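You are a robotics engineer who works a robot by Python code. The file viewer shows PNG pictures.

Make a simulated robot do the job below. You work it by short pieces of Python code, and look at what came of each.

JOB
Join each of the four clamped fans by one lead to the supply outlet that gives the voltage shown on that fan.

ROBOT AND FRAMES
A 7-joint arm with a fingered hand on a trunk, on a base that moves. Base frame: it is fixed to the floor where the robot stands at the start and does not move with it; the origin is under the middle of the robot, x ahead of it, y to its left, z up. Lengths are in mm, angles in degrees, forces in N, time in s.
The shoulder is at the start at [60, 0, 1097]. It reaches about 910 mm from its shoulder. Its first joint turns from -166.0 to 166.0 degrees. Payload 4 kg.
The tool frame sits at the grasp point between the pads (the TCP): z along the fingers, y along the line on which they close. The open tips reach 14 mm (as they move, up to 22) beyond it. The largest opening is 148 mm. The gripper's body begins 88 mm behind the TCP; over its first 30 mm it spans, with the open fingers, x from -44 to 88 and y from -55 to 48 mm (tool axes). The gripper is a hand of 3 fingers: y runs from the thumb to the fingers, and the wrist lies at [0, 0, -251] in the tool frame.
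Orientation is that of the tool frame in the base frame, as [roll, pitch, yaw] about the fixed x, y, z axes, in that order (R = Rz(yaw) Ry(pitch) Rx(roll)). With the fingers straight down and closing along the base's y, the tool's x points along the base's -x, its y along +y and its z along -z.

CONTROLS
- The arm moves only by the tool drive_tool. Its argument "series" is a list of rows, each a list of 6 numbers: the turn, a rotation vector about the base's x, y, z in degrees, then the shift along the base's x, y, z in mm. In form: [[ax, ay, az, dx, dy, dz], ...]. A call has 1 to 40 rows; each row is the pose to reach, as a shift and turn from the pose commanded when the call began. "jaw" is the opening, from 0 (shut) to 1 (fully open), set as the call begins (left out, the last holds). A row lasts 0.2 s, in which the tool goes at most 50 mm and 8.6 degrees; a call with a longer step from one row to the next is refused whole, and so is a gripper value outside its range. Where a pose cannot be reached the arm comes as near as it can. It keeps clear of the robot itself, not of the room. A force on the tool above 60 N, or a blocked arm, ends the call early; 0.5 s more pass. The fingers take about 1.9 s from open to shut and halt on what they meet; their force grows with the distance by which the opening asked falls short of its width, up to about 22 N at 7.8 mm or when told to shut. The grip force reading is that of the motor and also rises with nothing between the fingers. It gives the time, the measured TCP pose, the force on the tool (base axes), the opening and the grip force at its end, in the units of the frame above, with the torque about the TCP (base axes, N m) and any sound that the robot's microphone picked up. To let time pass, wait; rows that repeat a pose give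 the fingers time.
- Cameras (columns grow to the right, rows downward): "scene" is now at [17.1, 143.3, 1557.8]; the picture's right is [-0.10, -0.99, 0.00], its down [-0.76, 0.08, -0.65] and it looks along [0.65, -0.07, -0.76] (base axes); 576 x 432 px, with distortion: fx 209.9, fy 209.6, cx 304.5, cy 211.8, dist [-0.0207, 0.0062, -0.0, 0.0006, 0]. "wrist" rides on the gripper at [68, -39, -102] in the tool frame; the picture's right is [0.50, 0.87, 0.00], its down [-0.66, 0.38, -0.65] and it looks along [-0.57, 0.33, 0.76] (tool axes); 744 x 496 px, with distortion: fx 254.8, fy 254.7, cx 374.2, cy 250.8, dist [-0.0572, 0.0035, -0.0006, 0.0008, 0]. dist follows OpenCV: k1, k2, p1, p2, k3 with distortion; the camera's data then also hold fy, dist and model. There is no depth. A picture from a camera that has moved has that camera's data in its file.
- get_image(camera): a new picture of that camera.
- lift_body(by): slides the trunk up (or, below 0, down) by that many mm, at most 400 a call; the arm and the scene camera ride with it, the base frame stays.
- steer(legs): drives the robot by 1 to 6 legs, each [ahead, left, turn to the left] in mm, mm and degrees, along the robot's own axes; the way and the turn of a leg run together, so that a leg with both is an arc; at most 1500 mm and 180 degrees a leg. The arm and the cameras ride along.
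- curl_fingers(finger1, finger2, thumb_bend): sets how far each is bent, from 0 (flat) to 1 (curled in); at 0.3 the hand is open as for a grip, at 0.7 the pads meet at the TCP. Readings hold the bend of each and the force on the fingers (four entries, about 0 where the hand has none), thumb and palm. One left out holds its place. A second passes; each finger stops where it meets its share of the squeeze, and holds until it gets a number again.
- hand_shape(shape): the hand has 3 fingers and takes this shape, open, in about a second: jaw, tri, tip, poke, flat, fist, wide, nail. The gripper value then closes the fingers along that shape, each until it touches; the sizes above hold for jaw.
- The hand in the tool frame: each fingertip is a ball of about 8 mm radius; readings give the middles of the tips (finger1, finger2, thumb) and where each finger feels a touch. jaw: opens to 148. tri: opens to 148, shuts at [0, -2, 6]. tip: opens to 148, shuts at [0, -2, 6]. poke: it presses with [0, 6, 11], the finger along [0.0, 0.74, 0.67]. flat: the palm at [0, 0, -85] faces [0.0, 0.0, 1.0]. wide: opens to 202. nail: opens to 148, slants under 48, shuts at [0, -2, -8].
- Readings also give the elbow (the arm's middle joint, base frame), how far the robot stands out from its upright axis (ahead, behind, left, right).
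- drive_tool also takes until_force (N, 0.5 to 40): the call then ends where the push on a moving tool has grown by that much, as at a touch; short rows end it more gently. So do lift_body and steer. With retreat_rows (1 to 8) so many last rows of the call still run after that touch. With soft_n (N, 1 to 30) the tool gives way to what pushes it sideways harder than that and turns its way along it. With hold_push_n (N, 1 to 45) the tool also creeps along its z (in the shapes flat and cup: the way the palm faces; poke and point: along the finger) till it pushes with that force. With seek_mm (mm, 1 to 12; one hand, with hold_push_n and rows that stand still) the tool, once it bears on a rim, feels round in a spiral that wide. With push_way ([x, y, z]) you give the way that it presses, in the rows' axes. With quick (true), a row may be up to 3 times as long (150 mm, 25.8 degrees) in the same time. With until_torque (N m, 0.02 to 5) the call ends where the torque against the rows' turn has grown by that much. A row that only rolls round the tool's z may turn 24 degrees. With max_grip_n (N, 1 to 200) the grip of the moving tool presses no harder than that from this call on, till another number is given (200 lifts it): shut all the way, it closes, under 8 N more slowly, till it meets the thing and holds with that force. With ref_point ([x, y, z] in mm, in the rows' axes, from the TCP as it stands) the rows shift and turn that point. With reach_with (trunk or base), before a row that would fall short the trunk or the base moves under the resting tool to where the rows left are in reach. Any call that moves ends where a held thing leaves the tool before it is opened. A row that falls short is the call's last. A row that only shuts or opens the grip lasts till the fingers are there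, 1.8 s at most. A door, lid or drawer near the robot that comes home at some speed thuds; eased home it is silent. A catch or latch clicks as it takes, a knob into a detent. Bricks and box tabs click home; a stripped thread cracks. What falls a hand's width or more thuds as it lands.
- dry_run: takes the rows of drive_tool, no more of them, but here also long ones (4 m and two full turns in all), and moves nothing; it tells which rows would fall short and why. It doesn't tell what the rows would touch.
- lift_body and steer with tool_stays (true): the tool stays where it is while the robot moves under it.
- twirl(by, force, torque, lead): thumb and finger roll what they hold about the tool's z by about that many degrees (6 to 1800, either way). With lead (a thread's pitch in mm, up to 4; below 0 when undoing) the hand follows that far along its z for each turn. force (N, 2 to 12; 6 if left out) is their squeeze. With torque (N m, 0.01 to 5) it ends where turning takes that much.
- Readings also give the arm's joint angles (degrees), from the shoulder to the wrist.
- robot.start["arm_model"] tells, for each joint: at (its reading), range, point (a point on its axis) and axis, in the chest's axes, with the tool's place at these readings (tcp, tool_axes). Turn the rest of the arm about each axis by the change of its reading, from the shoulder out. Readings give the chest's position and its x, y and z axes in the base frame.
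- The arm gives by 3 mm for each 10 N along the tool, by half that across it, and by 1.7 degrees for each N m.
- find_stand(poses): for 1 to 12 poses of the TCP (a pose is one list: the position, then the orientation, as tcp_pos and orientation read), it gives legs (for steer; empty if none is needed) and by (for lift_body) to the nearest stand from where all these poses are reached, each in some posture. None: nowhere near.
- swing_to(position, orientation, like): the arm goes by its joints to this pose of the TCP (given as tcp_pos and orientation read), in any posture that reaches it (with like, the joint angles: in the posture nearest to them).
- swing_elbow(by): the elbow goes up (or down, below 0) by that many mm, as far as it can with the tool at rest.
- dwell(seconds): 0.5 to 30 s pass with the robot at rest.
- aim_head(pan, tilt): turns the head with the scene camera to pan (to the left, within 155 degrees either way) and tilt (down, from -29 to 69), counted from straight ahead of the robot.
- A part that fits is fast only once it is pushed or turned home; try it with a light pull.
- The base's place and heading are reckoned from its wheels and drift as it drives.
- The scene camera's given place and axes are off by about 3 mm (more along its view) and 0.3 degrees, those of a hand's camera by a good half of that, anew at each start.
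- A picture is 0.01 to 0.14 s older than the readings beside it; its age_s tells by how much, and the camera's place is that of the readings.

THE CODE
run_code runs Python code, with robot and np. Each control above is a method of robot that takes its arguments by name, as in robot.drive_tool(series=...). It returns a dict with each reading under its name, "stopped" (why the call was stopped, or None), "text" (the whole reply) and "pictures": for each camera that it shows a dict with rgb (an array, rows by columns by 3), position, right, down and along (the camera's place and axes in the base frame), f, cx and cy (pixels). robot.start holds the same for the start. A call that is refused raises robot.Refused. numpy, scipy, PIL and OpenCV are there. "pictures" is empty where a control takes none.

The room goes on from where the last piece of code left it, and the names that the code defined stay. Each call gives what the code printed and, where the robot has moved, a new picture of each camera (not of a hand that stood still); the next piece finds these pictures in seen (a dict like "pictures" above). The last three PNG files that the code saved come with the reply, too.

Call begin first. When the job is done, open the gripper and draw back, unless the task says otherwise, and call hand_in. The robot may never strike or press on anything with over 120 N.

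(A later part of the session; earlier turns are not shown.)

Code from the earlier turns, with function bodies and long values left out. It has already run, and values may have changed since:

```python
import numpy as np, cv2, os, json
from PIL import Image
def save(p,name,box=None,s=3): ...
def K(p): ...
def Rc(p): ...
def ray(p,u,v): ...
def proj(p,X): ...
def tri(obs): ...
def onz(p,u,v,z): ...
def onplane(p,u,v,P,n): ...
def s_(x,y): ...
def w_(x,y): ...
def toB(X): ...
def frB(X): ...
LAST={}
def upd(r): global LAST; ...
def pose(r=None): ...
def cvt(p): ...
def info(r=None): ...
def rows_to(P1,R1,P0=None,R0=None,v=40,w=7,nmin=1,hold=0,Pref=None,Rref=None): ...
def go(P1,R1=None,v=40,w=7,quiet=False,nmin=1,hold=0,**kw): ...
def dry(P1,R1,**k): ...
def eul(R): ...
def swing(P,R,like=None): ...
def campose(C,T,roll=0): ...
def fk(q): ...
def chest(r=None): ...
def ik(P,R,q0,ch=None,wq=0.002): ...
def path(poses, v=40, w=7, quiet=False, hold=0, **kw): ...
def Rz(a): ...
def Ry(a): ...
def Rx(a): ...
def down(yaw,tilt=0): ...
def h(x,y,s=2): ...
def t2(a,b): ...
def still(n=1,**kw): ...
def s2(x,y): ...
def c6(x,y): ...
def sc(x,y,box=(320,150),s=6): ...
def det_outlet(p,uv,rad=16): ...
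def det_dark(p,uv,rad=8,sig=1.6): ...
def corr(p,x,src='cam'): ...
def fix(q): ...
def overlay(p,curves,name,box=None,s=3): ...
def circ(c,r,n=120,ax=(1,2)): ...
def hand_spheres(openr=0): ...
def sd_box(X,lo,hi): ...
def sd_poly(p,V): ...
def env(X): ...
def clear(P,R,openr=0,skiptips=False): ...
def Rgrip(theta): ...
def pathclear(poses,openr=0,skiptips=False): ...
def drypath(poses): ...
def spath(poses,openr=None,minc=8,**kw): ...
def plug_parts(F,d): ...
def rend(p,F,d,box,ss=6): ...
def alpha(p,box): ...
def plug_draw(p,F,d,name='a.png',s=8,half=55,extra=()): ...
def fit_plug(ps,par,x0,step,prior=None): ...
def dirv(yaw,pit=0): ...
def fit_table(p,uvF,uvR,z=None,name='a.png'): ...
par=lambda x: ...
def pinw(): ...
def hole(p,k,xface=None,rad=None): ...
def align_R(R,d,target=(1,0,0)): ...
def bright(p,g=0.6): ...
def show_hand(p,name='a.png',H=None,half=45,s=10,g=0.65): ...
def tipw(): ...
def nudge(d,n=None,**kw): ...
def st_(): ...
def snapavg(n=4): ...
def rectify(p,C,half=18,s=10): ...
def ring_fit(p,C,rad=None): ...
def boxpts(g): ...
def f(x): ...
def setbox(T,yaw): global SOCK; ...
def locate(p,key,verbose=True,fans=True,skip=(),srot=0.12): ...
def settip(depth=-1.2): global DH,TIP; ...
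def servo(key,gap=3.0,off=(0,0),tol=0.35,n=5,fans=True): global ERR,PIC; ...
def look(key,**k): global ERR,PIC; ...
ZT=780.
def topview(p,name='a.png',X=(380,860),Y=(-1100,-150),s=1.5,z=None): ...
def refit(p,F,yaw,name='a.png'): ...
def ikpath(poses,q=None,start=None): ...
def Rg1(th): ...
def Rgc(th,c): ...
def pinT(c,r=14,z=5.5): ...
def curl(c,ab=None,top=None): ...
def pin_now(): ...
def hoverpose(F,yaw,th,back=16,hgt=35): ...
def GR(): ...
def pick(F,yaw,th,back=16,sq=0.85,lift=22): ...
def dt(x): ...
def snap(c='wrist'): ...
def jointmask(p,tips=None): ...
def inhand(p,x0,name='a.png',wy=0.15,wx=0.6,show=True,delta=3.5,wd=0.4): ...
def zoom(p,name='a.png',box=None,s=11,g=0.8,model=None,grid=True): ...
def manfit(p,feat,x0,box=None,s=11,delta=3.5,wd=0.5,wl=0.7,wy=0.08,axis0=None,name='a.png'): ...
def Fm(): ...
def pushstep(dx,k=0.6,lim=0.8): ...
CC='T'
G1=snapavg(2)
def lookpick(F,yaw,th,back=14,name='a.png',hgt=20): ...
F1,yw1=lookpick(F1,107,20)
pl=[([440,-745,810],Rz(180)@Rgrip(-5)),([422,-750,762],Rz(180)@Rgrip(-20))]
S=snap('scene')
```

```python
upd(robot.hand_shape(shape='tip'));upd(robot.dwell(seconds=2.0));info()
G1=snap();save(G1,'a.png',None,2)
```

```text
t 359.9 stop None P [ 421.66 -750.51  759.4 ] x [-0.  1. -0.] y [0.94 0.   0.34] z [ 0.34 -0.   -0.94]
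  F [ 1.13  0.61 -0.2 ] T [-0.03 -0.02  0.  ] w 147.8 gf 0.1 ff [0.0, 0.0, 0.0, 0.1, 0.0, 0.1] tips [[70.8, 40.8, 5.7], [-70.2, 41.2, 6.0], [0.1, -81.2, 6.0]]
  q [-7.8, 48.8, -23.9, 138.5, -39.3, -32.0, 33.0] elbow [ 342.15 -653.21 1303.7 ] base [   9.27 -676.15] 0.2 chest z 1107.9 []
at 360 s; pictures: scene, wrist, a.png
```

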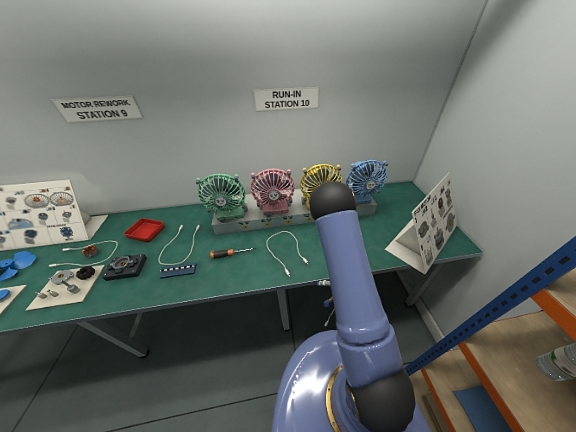

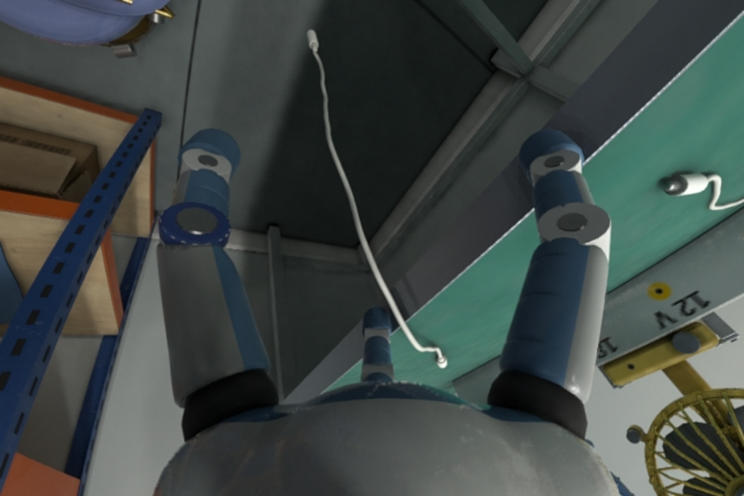

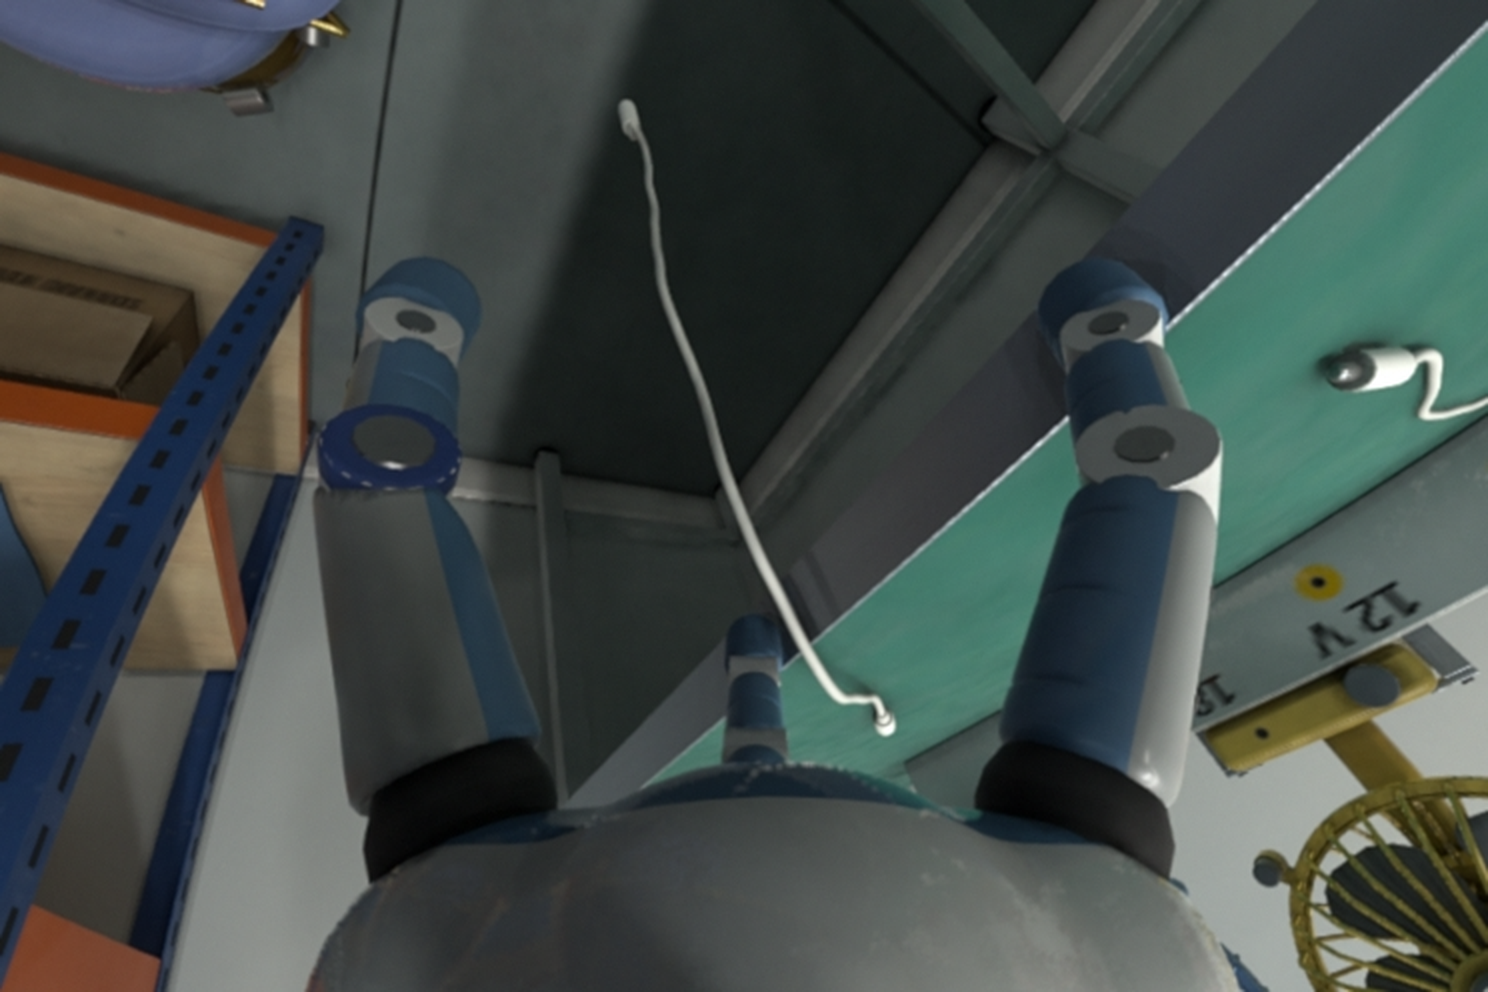

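```python
print('far plug',onz(G1,*h(885,722),786),'edge crossing',onz(G1,*h(803,648),782))
ps=[snap() for i in range(3)]
Image.fromarray(np.hstack([p['rgb'][0:400,250:500] for p in [G1]+ps])).resize((1600,640),Image.LANCZOS).save('a.png')
print(onplane(ps[-1],313,40,[465,0,0],[1,0,0]))
```

```text
far plug [ 601.82 -897.75  786.  ] edge crossing [ 469.15 -806.22  782.  ]
[ 465.   -740.22  215.61]
at 364 s; pictures: a.png
```

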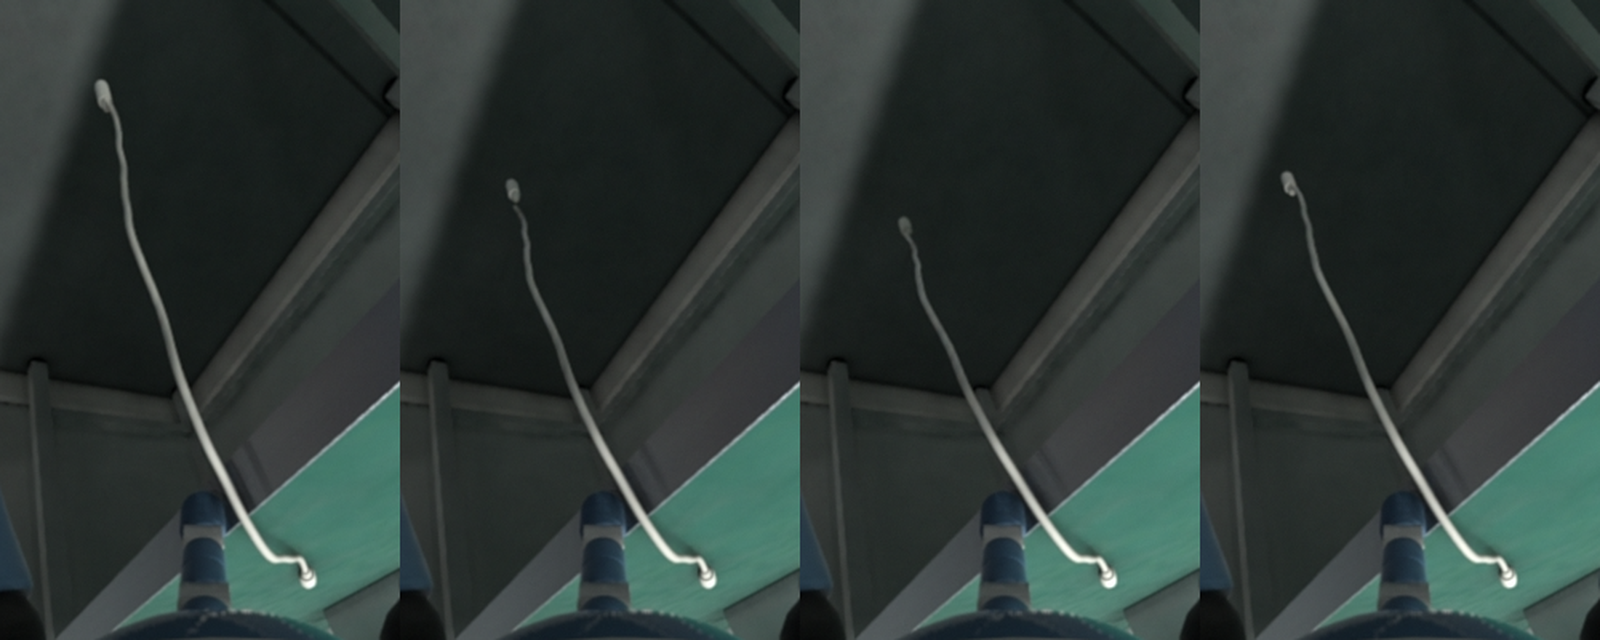

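```python
P,R=pose()
go(P+[-22,-20,10],R,v=8,quiet=True)
go(P+[-15,-30,90],Rz(180)@Rgrip(-5),v=15,w=3,quiet=True)
go([470,-820,900],Rz(180)@Rgrip(0),v=20,w=3)
G1=snap();save(G1,'a.png',None,2)
```

```text
t 370.7 stop None P [ 469.57 -818.13  900.1 ] x [-0.    1.   -0.01] y [ 1. -0. -0.] z [-0.   -0.01 -1.  ]
  F [ 0.16  0.37 -0.2 ] T [-0.01  0.   -0.02] w 147.8 gf 0.1 ff [0.0, 0.1, 0.1, 0.1, 0.0, 0.0] tips [[70.8, 40.8, 5.7], [-70.2, 41.2, 6.0], [0.1, -81.2, 6.0]]
  q [-14.9, 37.4, -43.6, 112.1, -144.2, -44.9, 130.8] elbow [ 288.49 -640.87 1357.8 ] base [   9.27 -676.15] 0.2 chest z 1107.1 []
at 371 s; pictures: scene, wrist, a.png
```

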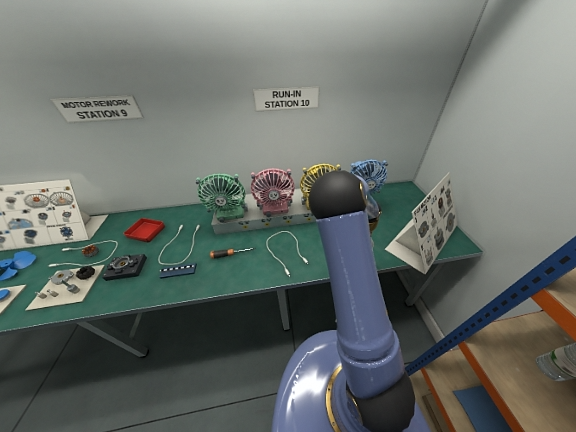

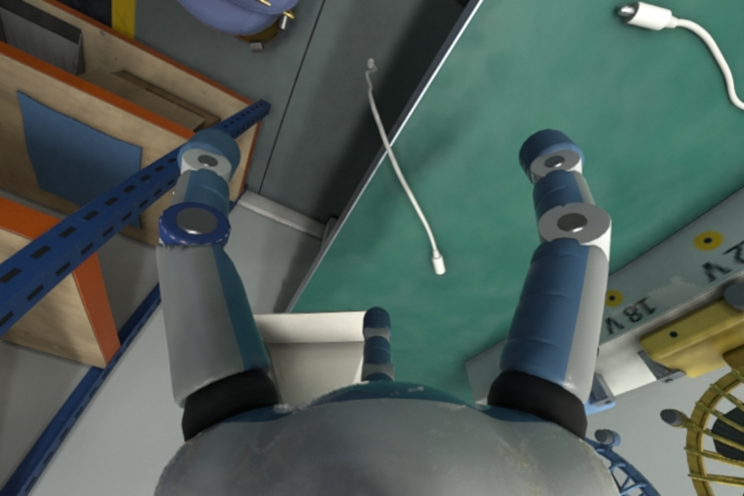

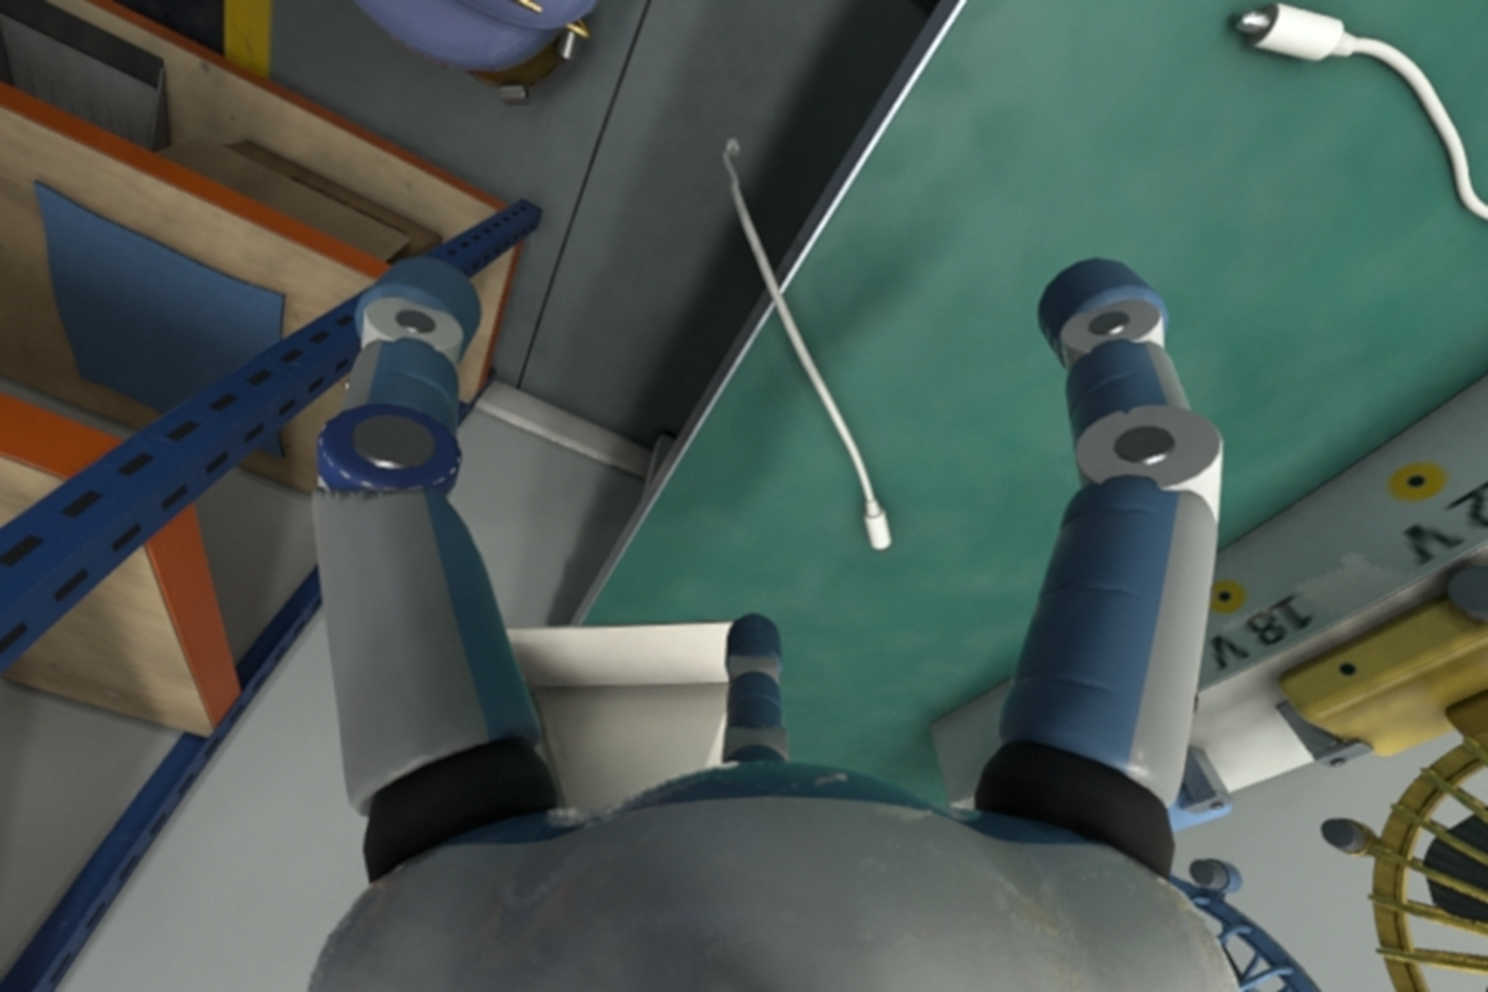

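```python
F1,yw1=fit_table(G1,(440,272),(437,255),name=None)
def armclear(q):
    c,Rch=chest();p,r,pp=fk(q);pp=pp@Rch.T+c
    X=np.array([pp[3]+(pp[5]-pp[3])*t for t in np.linspace(0,.85,7)]+[pp[1]+(pp[3]-pp[1])*t for t in(.5,.75)])
    return {k+'_arm':round(float(v.min()-60),1) for k,v in env(X).items() if v.min()-60<60},Rch@p+c,Rch@r
def sswing(P,R,like,openr=66,minc=15):
    q1,e,_=ik(P,R,like);q0=np.array(LAST['joint angles']);m={}
    for t in np.linspace(0,1,30):
        a,Pi,Ri=armclear(q0+(q1-q0)*t);a.update(clear(Pi,Ri,openr))
        for k,v in a.items(): m[k]=min(m.get(k,99),v)
    print('swing',q1.round(0),round(e,1),m)
    if e>2 or (m and min(m.values())<minc): raise RuntimeError('swing')
    return swing(P,R,q1)
CC='1'
go([500,-780,1000],pose()[1],quiet=True);still(1,jaw=0.3);curl(CC,0.58,0.55)
P,R=hoverpose(F1,yw1,15,14,hgt=170)
sswing(P+[-40,60,0],R,[25,45,10,90,-10,35,100],openr=20)
```

```text
plug [ 608.13 -901.37  -40.92] rms 0.165
swing [ 21.  28.   8. 102. -17.  37.  99.] 0.0 {'guard': 47.6}
t 381.3 stop None P [ 560.77 -836.26  963.9 ] x [ 0.96 -0.17  0.22] y [-0.2  -0.97  0.13] z [ 0.19 -0.17 -0.97]
  F [0.1 0.5 0.1] T [0.   0.01 0.02] w 43.4 gf 0.1 ff [0.0, 0.0, 0.0, 0.0, 0.0, 0.1] tips [[30.8, 17.3, 6.3], [-27.8, 16.3, 6.4], [0.3, -32.2, 5.5]]
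  q [18.2, 28.2, 4.3, 102.3, -14.7, 37.0, 97.1] elbow [ 247.39 -730.86 1387.  ] base [   9.27 -676.15] 0.2 chest z 1107.6 []
at 381 s; pictures: scene, wrist
```

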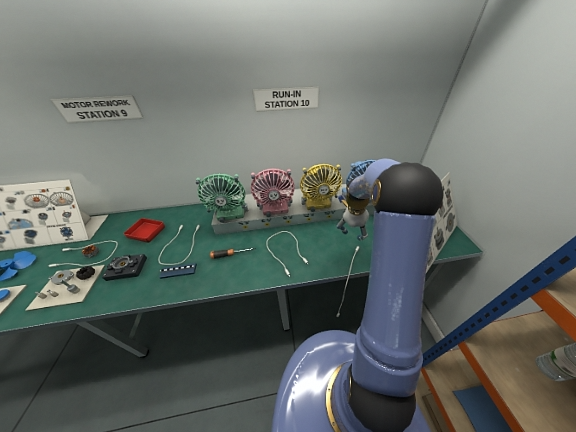

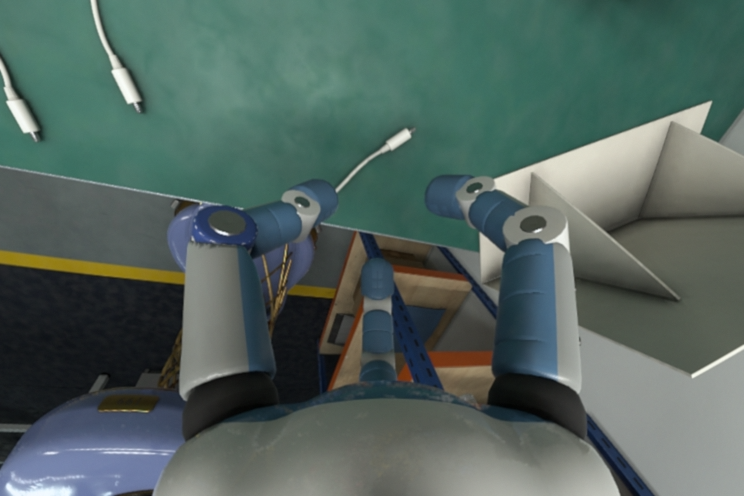

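```python
P,R=hoverpose(F1,yw1,25,14,hgt=45);spath([(P,R)],v=25)
F1,yw1=lookpick(F1,yw1,25)
```

```text
clear {'bench': 38.5}
t 383.0 stop None P [ 600.09 -896.74  837.1 ] x [ 0.92 -0.14  0.36] y [-0.23 -0.95  0.21] z [ 0.32 -0.28 -0.91]
  F [-0.32  0.79  0.1 ] T [0.01 0.03 0.02] w 43.4 gf 0.1 ff [0.0, 0.0, 0.1, 0.0, 0.1, 0.1] tips [[30.8, 17.3, 6.3], [-27.8, 16.3, 6.4], [0.3, -32.2, 5.5]]
  q [13.1, 46.7, -7.4, 99.8, -22.9, 11.7, 105.6] elbow [ 327.93 -742.38 1313.7 ] base [   9.27 -676.15] 0.2 chest z 1108.0 []
plug [ 605.94 -902.48  -41.33] 0.137
t 388.9 stop stopped in row 10: the force on the tool changed by as much as was asked; the commanded pose now lies on the row's line, as far along as the tool got P [ 598.72 -894.09  800.5 ] x [ 0.92 -0.15  0.36] y [-0.24 -0.95  0.21] z [ 0.32 -0.28 -0.91]
  F [-1.26  1.63  3.4 ] T [0.09 0.01 0.  ] w 33.6 gf 0.9 ff [0.0, 0.0, 0.0, 0.0, 3.2, 0.1] tips [[30.8, 17.3, 6.3], [-18.3, 10.4, 4.8], [0.3, -20.3, 6.9]]
  q [10.6, 51.6, -10.2, 99.5, -21.7, 7.2, 107.2] elbow [ 344.34 -734.49 1288.  ] base [   9.27 -676.15] 0.2 chest z 1108.0 [('touch', [None, None, [-5.8, -22.5, 15.6]])]
touch [ 593.46 -889.7   790.87]
touch [ 594.74 -891.03  790.61] [ 0.33 -0.25  2.8 ] [[30.8, 17.3, 6.3], [-12.8, 6.3, 5.7], [0.0, -15.8, 6.1]]
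t 393.7 stop None P [ 598.01 -894.22  798.1 ] x [ 0.92 -0.15  0.36] y [-0.24 -0.95  0.21] z [ 0.32 -0.28 -0.91]
  F [-0.33  1.01  0.7 ] T [-0.01  0.02  0.02] w 26.9 gf 10.6 ff [0.1, 11.2, 0.0, 0.0, 11.1, 0.0] tips [[30.8, 17.3, 6.3], [-1.7, 8.9, 1.6], [-0.3, -11.0, 4.6]]
  q [10.5, 51.9, -10.5, 99.4, -21.5, 7.0, 107.2] elbow [ 348.83 -731.62 1285.9 ] base [   9.27 -676.15] 0.2 chest z 1107.9 [('touch', [None, [-1.5, 5.5, 10.8], [-1.7, -6.0, 8.2]])]
t 395.2 stop None P [ 598.04 -894.67  820.1 ] x [ 0.92 -0.15  0.36] y [-0.23 -0.95  0.21] z [ 0.31 -0.28 -0.91]
  F [-0.56 -0.3   0.4 ] T [ 0.01 -0.01  0.  ] w 26.9 gf 11.2 ff [0.0, 10.9, 0.0, 0.0, 11.0, 0.0] tips [[30.8, 17.3, 6.3], [-3.0, 9.8, 1.5], [-0.3, -11.0, 4.6]]
  q [11.2, 48.9, -9.5, 100.1, -21.3, 9.3, 105.9] elbow [ 336.24 -736.91 1301.9 ] base [   9.27 -676.15] 0.2 chest z 1107.9 [('touch', [None, [-2.5, 4.3, 11.2], [-0.9, -5.6, 8.1]])]
at 395 s; pictures: scene, wrist, a.png
```

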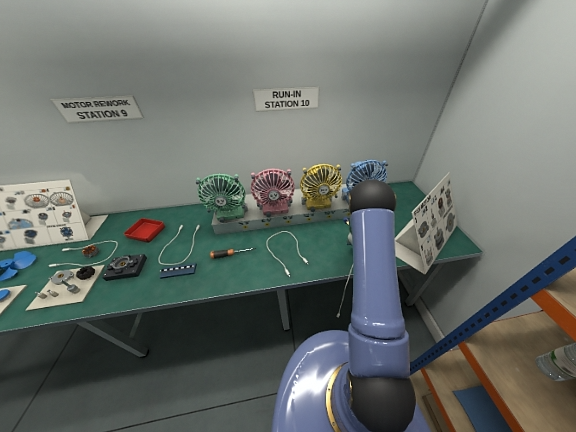

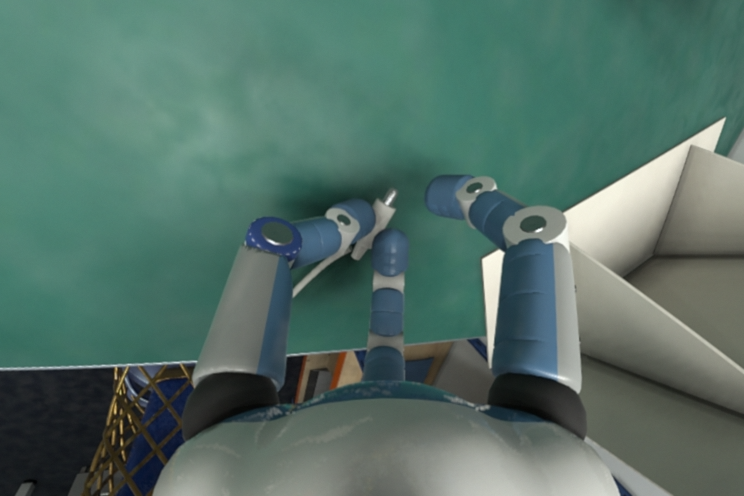

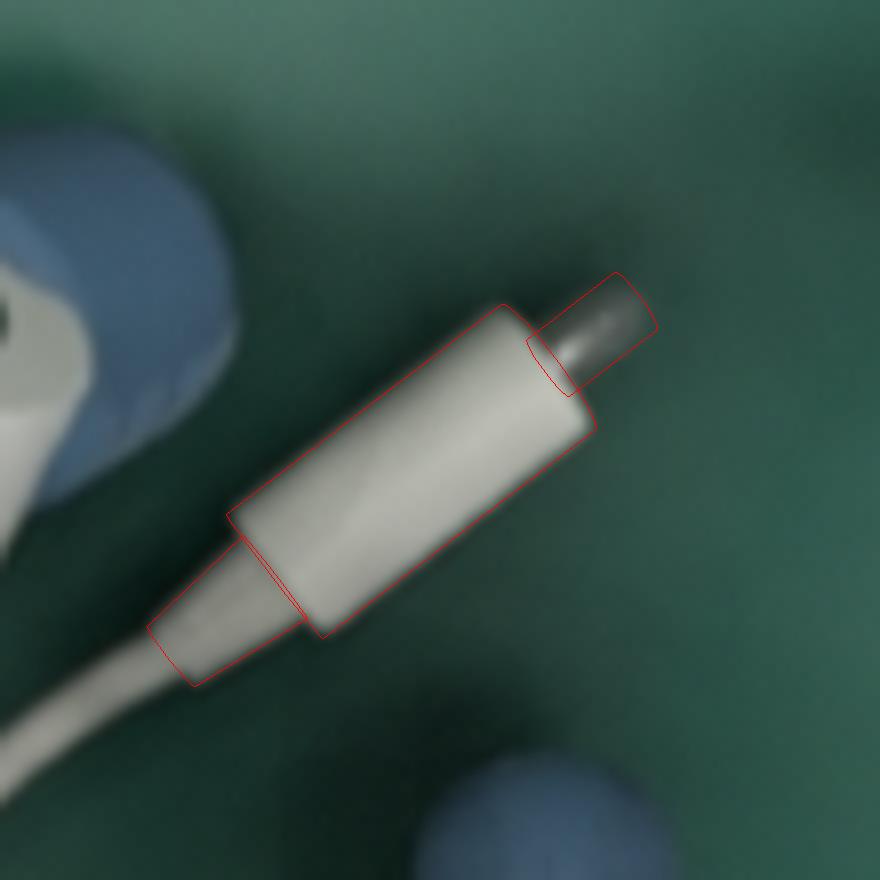

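```python
pl=[([690,-900,825],Rz(-45)@Rgc(35,CC)),([705,-1040,815],Rz(-80)@Rgc(45,CC))]
ikpath(pl);spath(pl,v=30,w=7,openr=10,minc=3)
```

```text
[ 690. -900.  825.] [  0.  60. -20.  83. -18.  11. 116.] 0.0 elbow [ 374. -687. 1249.]
[  705. -1040.   815.] [  7.  85. -35.  38. -11.  44. 142.] 0.0 elbow [ 400. -734. 1108.]
clear {'bench': 13.9, 'guard': 11.2, 'foot': 49.1}
t 399.5 stop None P [  705.07 -1040.34   815.7 ] x [ 0.6  -0.51  0.61] y [-0.79 -0.5   0.36] z [ 0.12 -0.7  -0.7 ]
  F [ 0.45 -0.73  0.9 ] T [-0.01  0.    0.  ] w 25.0 gf 0.0 ff [0.0, 0.0, 0.1, 0.0, 0.0, 0.0] tips [[30.8, 17.3, 6.3], [-1.2, 2.4, -1.4], [0.1, -8.4, 4.4]]
  q [5.5, 85.1, -38.4, 39.3, -7.4, 43.6, 140.1] elbow [ 403.2  -729.04 1108.3 ] base [   9.27 -676.15] 0.2 chest z 1106.7 []
at 399 s; pictures: scene, wrist
```

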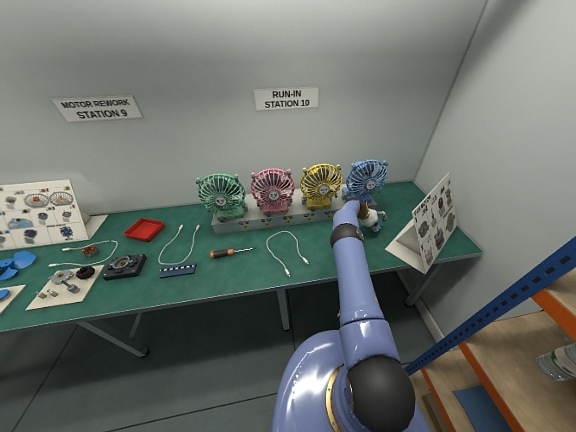

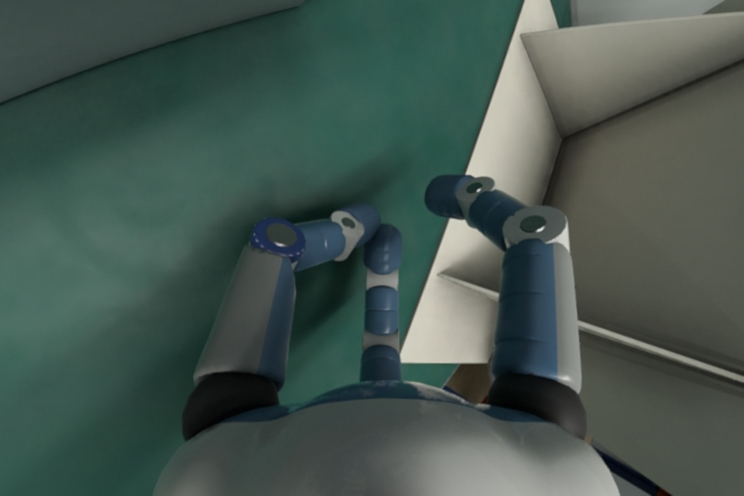

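```python
print(LAST['text'][-400:])
upd(robot.hand_shape(shape='tip'))
P,R=campose([400,-800,1080],[440,-800,700])
pl=[([640,-950,900],Rz(-50)@Rgc(35,CC)),([560,-850,980],down(-30,25)),(P+[60,0,0],R)]
ikpath(pl);spath(pl,minc=-25)
G1=snap();save(G1,'a.png',None,2)
```

```text
39.3, -7.4, 43.6, 140.1]
elbow: [656.9, -512.4, 1108.3]
joints allow a turn about the tool's z of: [40.0, -330.0]
trunk travel left (down, up): [-543.0, 47.0]
robot x, y, heading: [273.8, -618.3, 23.3]
stands out: [784.0, 310.0, 324.0, 407.0]
chest position: [271.7, -618.7, 1106.7]
chest axes: [[0.9191, 0.3939, -0.0001], [-0.3939, 0.9191, -0.0002], [0.0, 0.0002, 1.0]]
head pan, tilt: [-10.0, 41.9]
[ 640. -950.  900.] [  4.  47. -21.  93. -19.  14. 113.] 0.0 elbow [ 334. -709. 1313.]
[ 560. -850.  980.] [ 11.  22.  -8. 112.  -7.  22. 109.] 0.0 elbow [ 225. -710. 1405.]
[ 482.72 -801.62  949.9 ] [  1.  19. -30. 145. 132.  38. -32.] 0.0 elbow [ 206. -695. 1415.]
clear {'bench': 15.3, 'guard': 12.6, 'foot': 59.2}
t 404.4 stop None P [ 483.23 -800.36  949.  ] x [ 0.6  -0.5   0.63] y [-0.34 -0.87 -0.36] z [ 0.72 -0.   -0.69]
  F [-0.66 -0.26  0.1 ] T [ 0.03 -0.   -0.01] w 147.6 gf 0.1 ff [0.1, 0.1, 0.0, 0.0, 0.0, 0.0] tips [[71.2, 41.6, 5.5], [-70.8, 41.0, 5.9], [0.0, -82.4, 5.9]]
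  q [77.7, 27.3, 53.6, 145.6, -8.3, -22.9, 93.5] elbow [ 134.   -840.46 1396.1 ] base [   9.27 -676.15] 0.2 chest z 1108.3 []
at 404 s; pictures: scene, wrist, a.png
```

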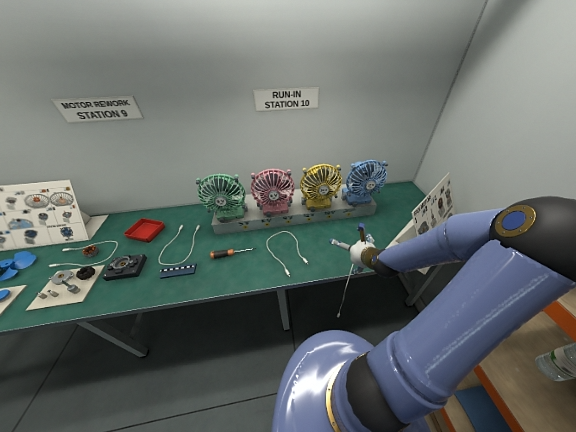

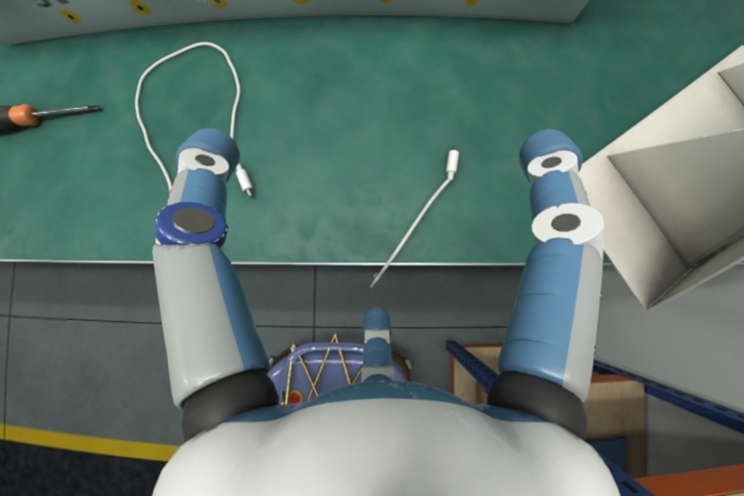

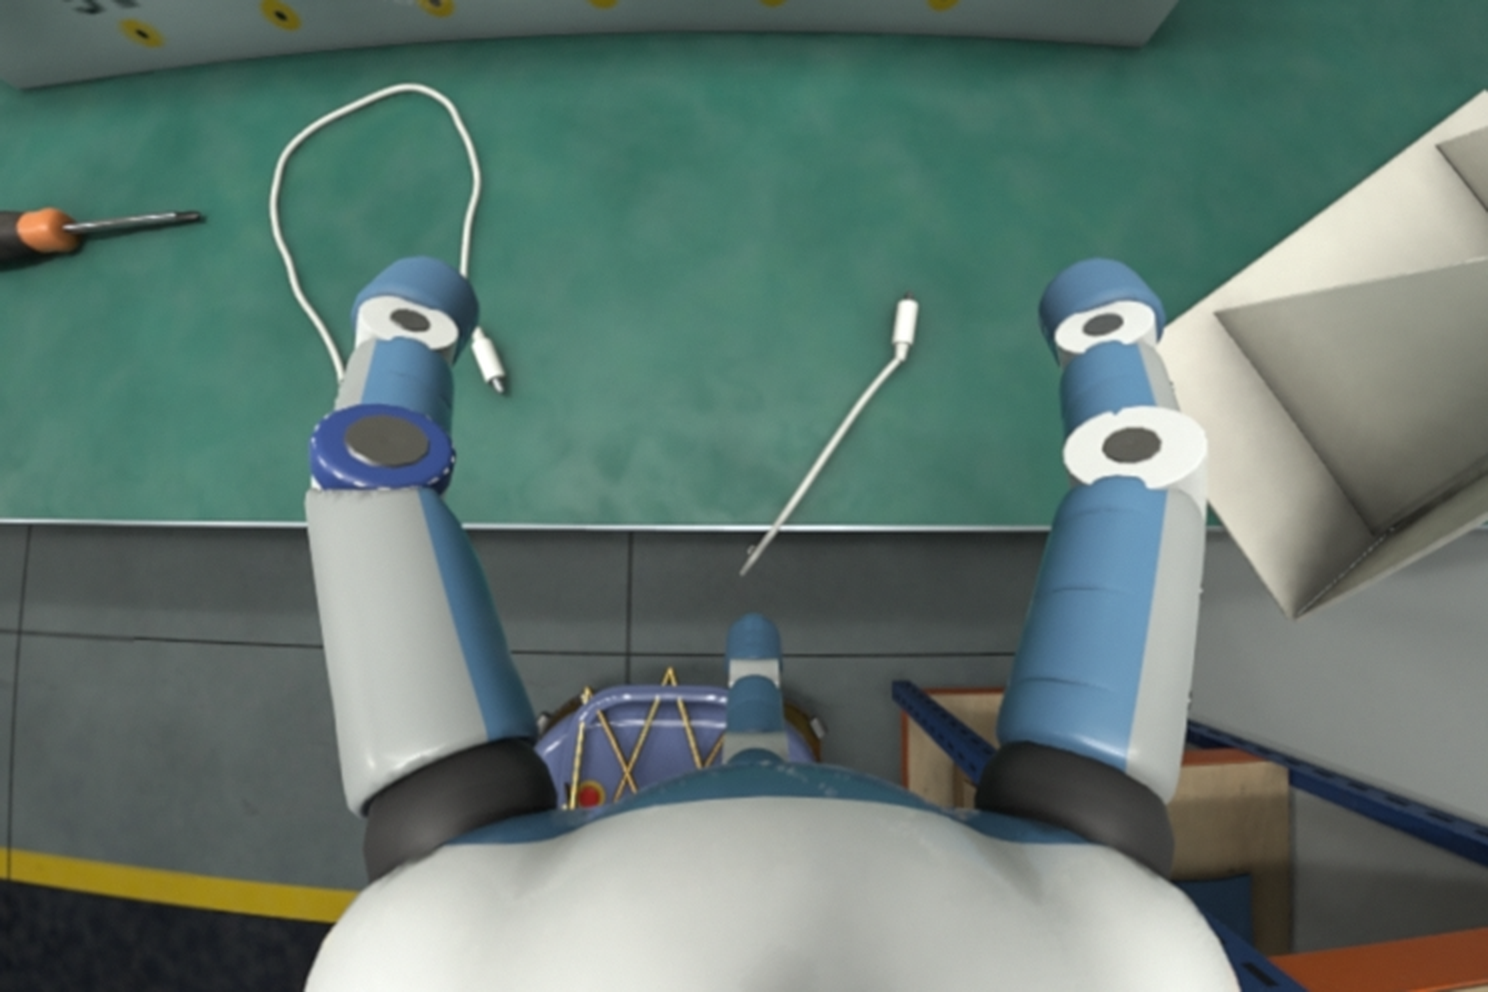

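```python
F1,yw1=fit_table(G1,(453.5,150),(451,173),name=None)
def nailpose(F,yaw,hgt,flip=0,back=13.2):
    R=down(yaw+180*flip);Q=F-back*dirv(yaw);return np.r_[Q[:2],ZT+hgt]-R@[0,-5,0],R
P,R=nailpose(F1,yw1,32)
pl=[([590,-860,930],down(-15,15)),(P,R)]
ikpath(pl);spath(pl[:1]);upd(robot.hand_shape(shape='nail'));still(2,jaw=0.3);spath(pl[1:],v=20)
G2=snapavg(2);plug_draw(G2,F1,dirv(yw1));
```

```text
plug [ 613.02 -896.22  -10.73] rms 0.154
[ 590. -860.  930.] [ 35.  37.  20.  96. -19.  34.  99.] 0.0 elbow [ 263. -796. 1356.]
[ 599.12 -898.68  812.  ] [ 33.  61.  18.  71. -21.  51.  90.] 0.0 elbow [ 334. -836. 1241.]
clear {}
t 406.0 stop None P [ 587.57 -860.85  930.7 ] x [ 0.93 -0.26  0.25] y [-0.26 -0.96 -0.  ] z [ 0.25 -0.07 -0.97]
  F [-0.05  0.89 -0.2 ] T [0. 0. 0.] w 147.6 gf 0.0 ff [0.1, 0.0, 0.0, 0.1, 0.0, 0.1] tips [[71.2, 41.6, 5.5], [-70.8, 41.0, 5.9], [0.0, -82.4, 5.9]]
  q [30.8, 36.1, 14.0, 96.6, -12.0, 33.9, 93.8] elbow [ 265.94 -782.69 1358.2 ] base [   9.27 -676.15] 0.2 chest z 1107.9 []
clear {'bench': 18.5}
t 411.4 stop None P [ 599.23 -898.76  811.8 ] x [ 0.98 -0.19 -0.  ] y [-0.19 -0.98 -0.  ] z [-0.  0. -1.]
  F [ 1.25  0.88 -0.4 ] T [-0.   -0.01  0.02] w 47.0 gf 0.0 ff [0.1, 0.1, 0.0, 0.0, 0.0, 0.1] tips [[26.3, 14.8, -7.4], [-25.7, 14.6, -9.0], [-0.4, -30.6, -9.2]]
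  q [30.4, 60.6, 13.2, 70.8, -14.8, 50.3, 86.8] elbow [ 338.4 -823.6 1242.8] base [   9.36 -676.19] 0.2 chest z 1108.4 []
at 411 s; pictures: scene, wrist, a.png
```

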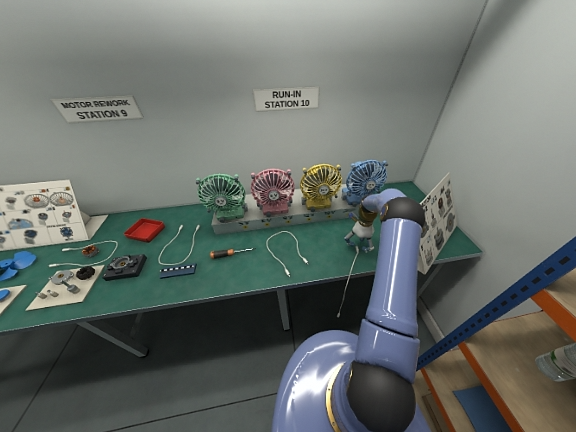

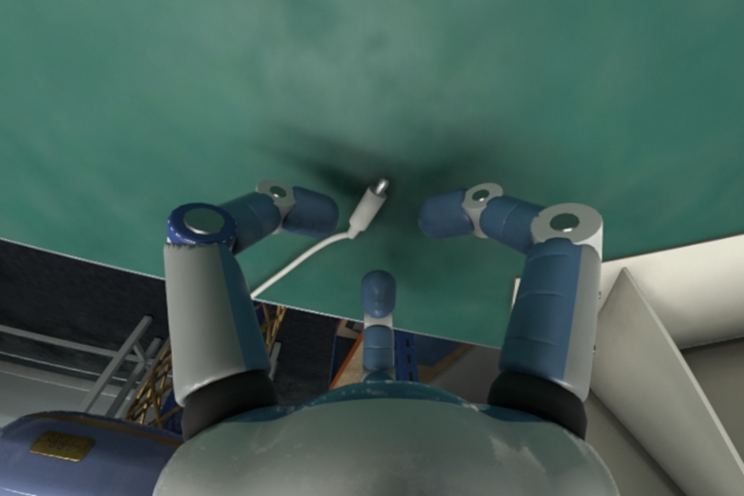

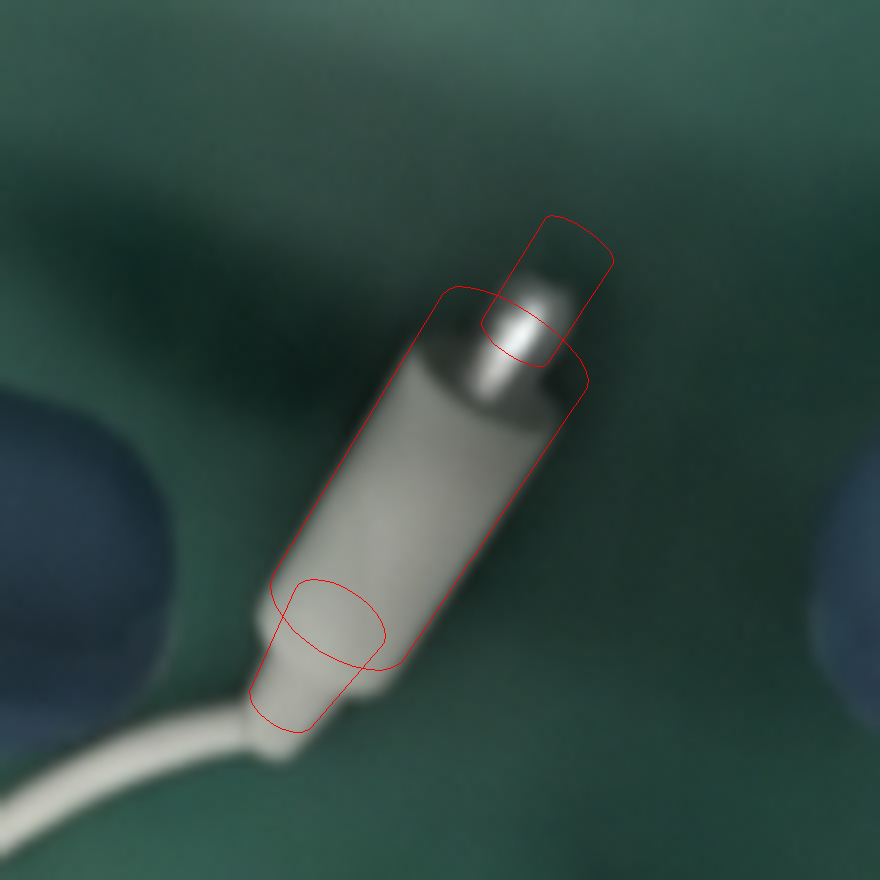

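```python
F1=F1-3.2*dirv(yw1)
def nailpick(F,yaw,flip=0,grip=5,lift=24):
    P,R=nailpose(F,yaw,10,flip);go(P,R,v=8,jaw=0.17,quiet=True,hold=2)
    P,R=nailpose(F,yaw,-6,flip);go(P,R,v=1,until_force=2.5,quiet=True);print('down',pose()[0],LAST['finger forces'])
    r=upd(robot.drive_tool(series=[[0]*6]*6,jaw=0.0,max_grip_n=grip,hold_push_n=3));info()
    nudge([0,0,lift],v=8);info()
nailpick(F1,yw1)
G3=snap();zoom(G3,box=(320,160,440,280),s=8);
```

```text
t 416.1 stop stopped in row 14: the force on the tool changed by as much as was asked; the commanded pose now lies on the row's line, as far along as the tool got P [ 595.42 -899.53  779.  ] x [ 0.98 -0.18  0.  ] y [-0.18 -0.98 -0.  ] z [ 0.  0. -1.]
  F [0.75 0.22 0.4 ] T [ 0.01  0.02 -0.03] w 25.2 gf 0.0 ff [0.3, 0.5, 0.0, 0.1, 0.3, 0.0] tips [[17.3, 10.1, -8.3], [-17.5, 9.8, -8.0], [-0.3, -21.3, -7.9]]
  q [30.2, 63.7, 12.3, 71.1, -15.1, 46.7, 86.3] elbow [ 345.24 -829.24 1227.9 ] base [   9.27 -676.15] 0.2 chest z 1108.4 [('touch', [[17.2, 10.7, -0.8], [-16.6, 9.6, -0.6], [0.5, -19.3, -1.3]])]
down [ 595.42 -899.53  779.  ] [0.3, 0.5, 0.0, 0.1, 0.3, 0.0]
t 418.4 stop None P [ 596.6  -899.82  779.  ] x [ 0.98 -0.18  0.  ] y [-0.18 -0.98 -0.  ] z [ 0.  0. -1.]
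  F [-0.08  0.58  2.6 ] T [ 0.01 -0.04  0.01] w 16.5 gf 4.5 ff [4.4, 1.6, 0.0, 0.0, 6.1, 0.0] tips [[13.3, 7.6, -8.7], [-12.1, 7.0, -9.0], [1.0, -16.0, -9.3]]
  q [30.2, 63.7, 12.3, 71.0, -15.0, 46.7, 86.3] elbow [ 348.83 -825.66 1226.5 ] base [   9.27 -676.15] 0.2 chest z 1108.4 [('touch', [[10.2, 2.3, -6.7], [-12.2, 1.0, -7.6], [-0.3, -10.8, -5.7]])]
t 419.4 stop None P [ 595.24 -898.69  801.9 ] x [ 0.98 -0.18  0.  ] y [-0.18 -0.98 -0.  ] z [ 0.  0. -1.]
  F [ 0.01 -0.98  0.3 ] T [-0.04 -0.03  0.01] w 15.9 gf 4.6 ff [3.6, 1.5, 0.0, 0.0, 4.6, 0.0] tips [[13.3, 7.6, -8.7], [-12.1, 7.0, -9.0], [1.0, -16.0, -9.3]]
  q [30.3, 61.0, 12.4, 72.0, -14.4, 48.3, 86.0] elbow [ 339.82 -824.86 1240.3 ] base [   9.27 -676.15] 0.2 chest z 1108.4 [('touch', [[11.1, 2.7, -8.8], [-11.9, 1.0, -8.3], [0.5, -10.2, -8.6]])]
at 420 s; pictures: scene, wrist, a.png
```

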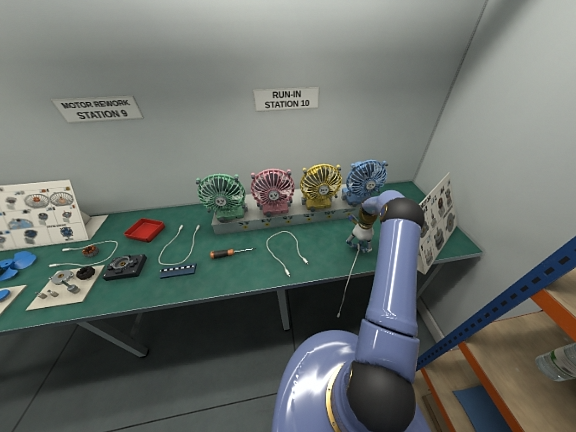

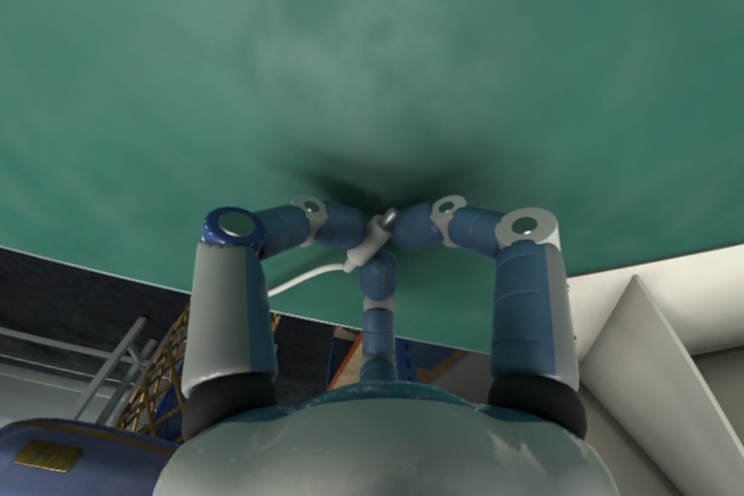

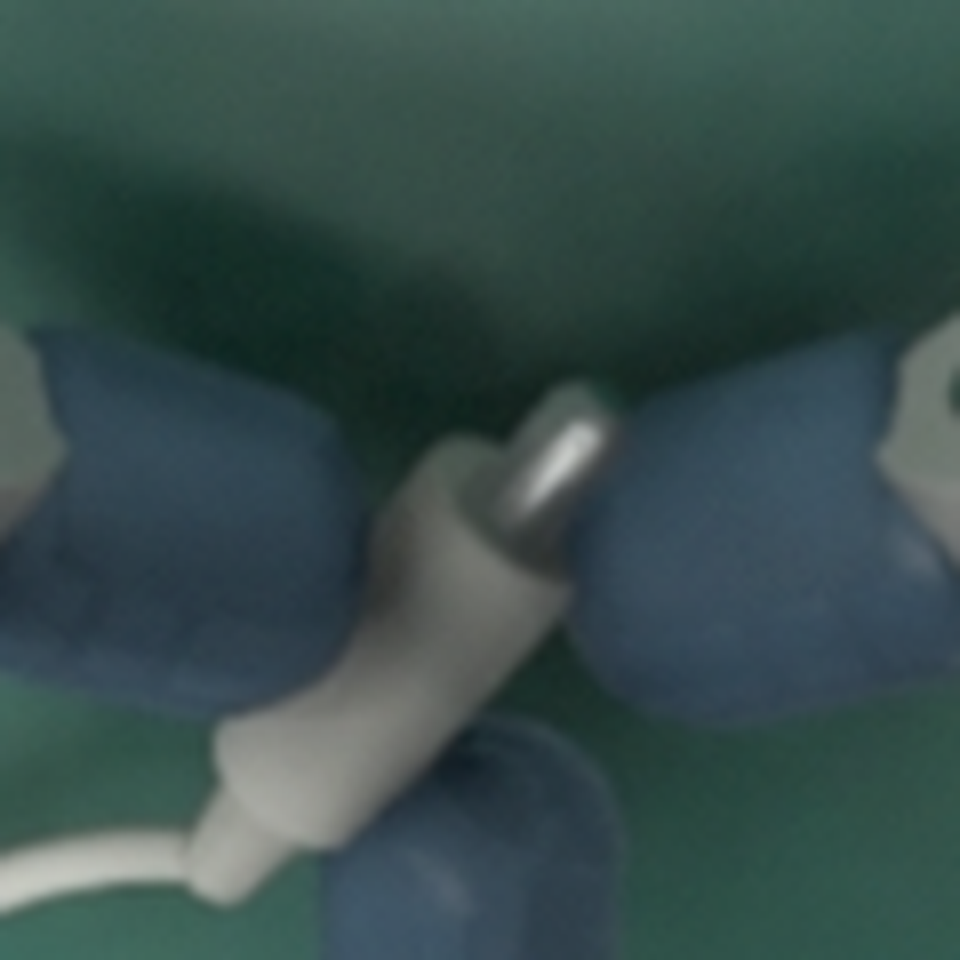

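```python
info()
p=snap('scene'); save(p,'sc.png') if True else None
```

```text
t 419.4 stop None P [ 595.24 -898.69  801.9 ] x [ 0.98 -0.18  0.  ] y [-0.18 -0.98 -0.  ] z [ 0.  0. -1.]
  F [ 0.01 -0.98  0.3 ] T [-0.04 -0.03  0.01] w 15.9 gf 4.6 ff [3.6, 1.5, 0.0, 0.0, 4.6, 0.0] tips [[13.3, 7.6, -8.7], [-12.1, 7.0, -9.0], [1.0, -16.0, -9.3]]
  q [30.3, 61.0, 12.4, 72.0, -14.4, 48.3, 86.0] elbow [ 339.82 -824.86 1240.3 ] base [   9.27 -676.15] 0.2 chest z 1108.4 [('touch', [[11.1, 2.7, -8.8], [-11.9, 1.0, -8.3], [0.5, -10.2, -8.6]])]
at 420 s; pictures: sc.png
```

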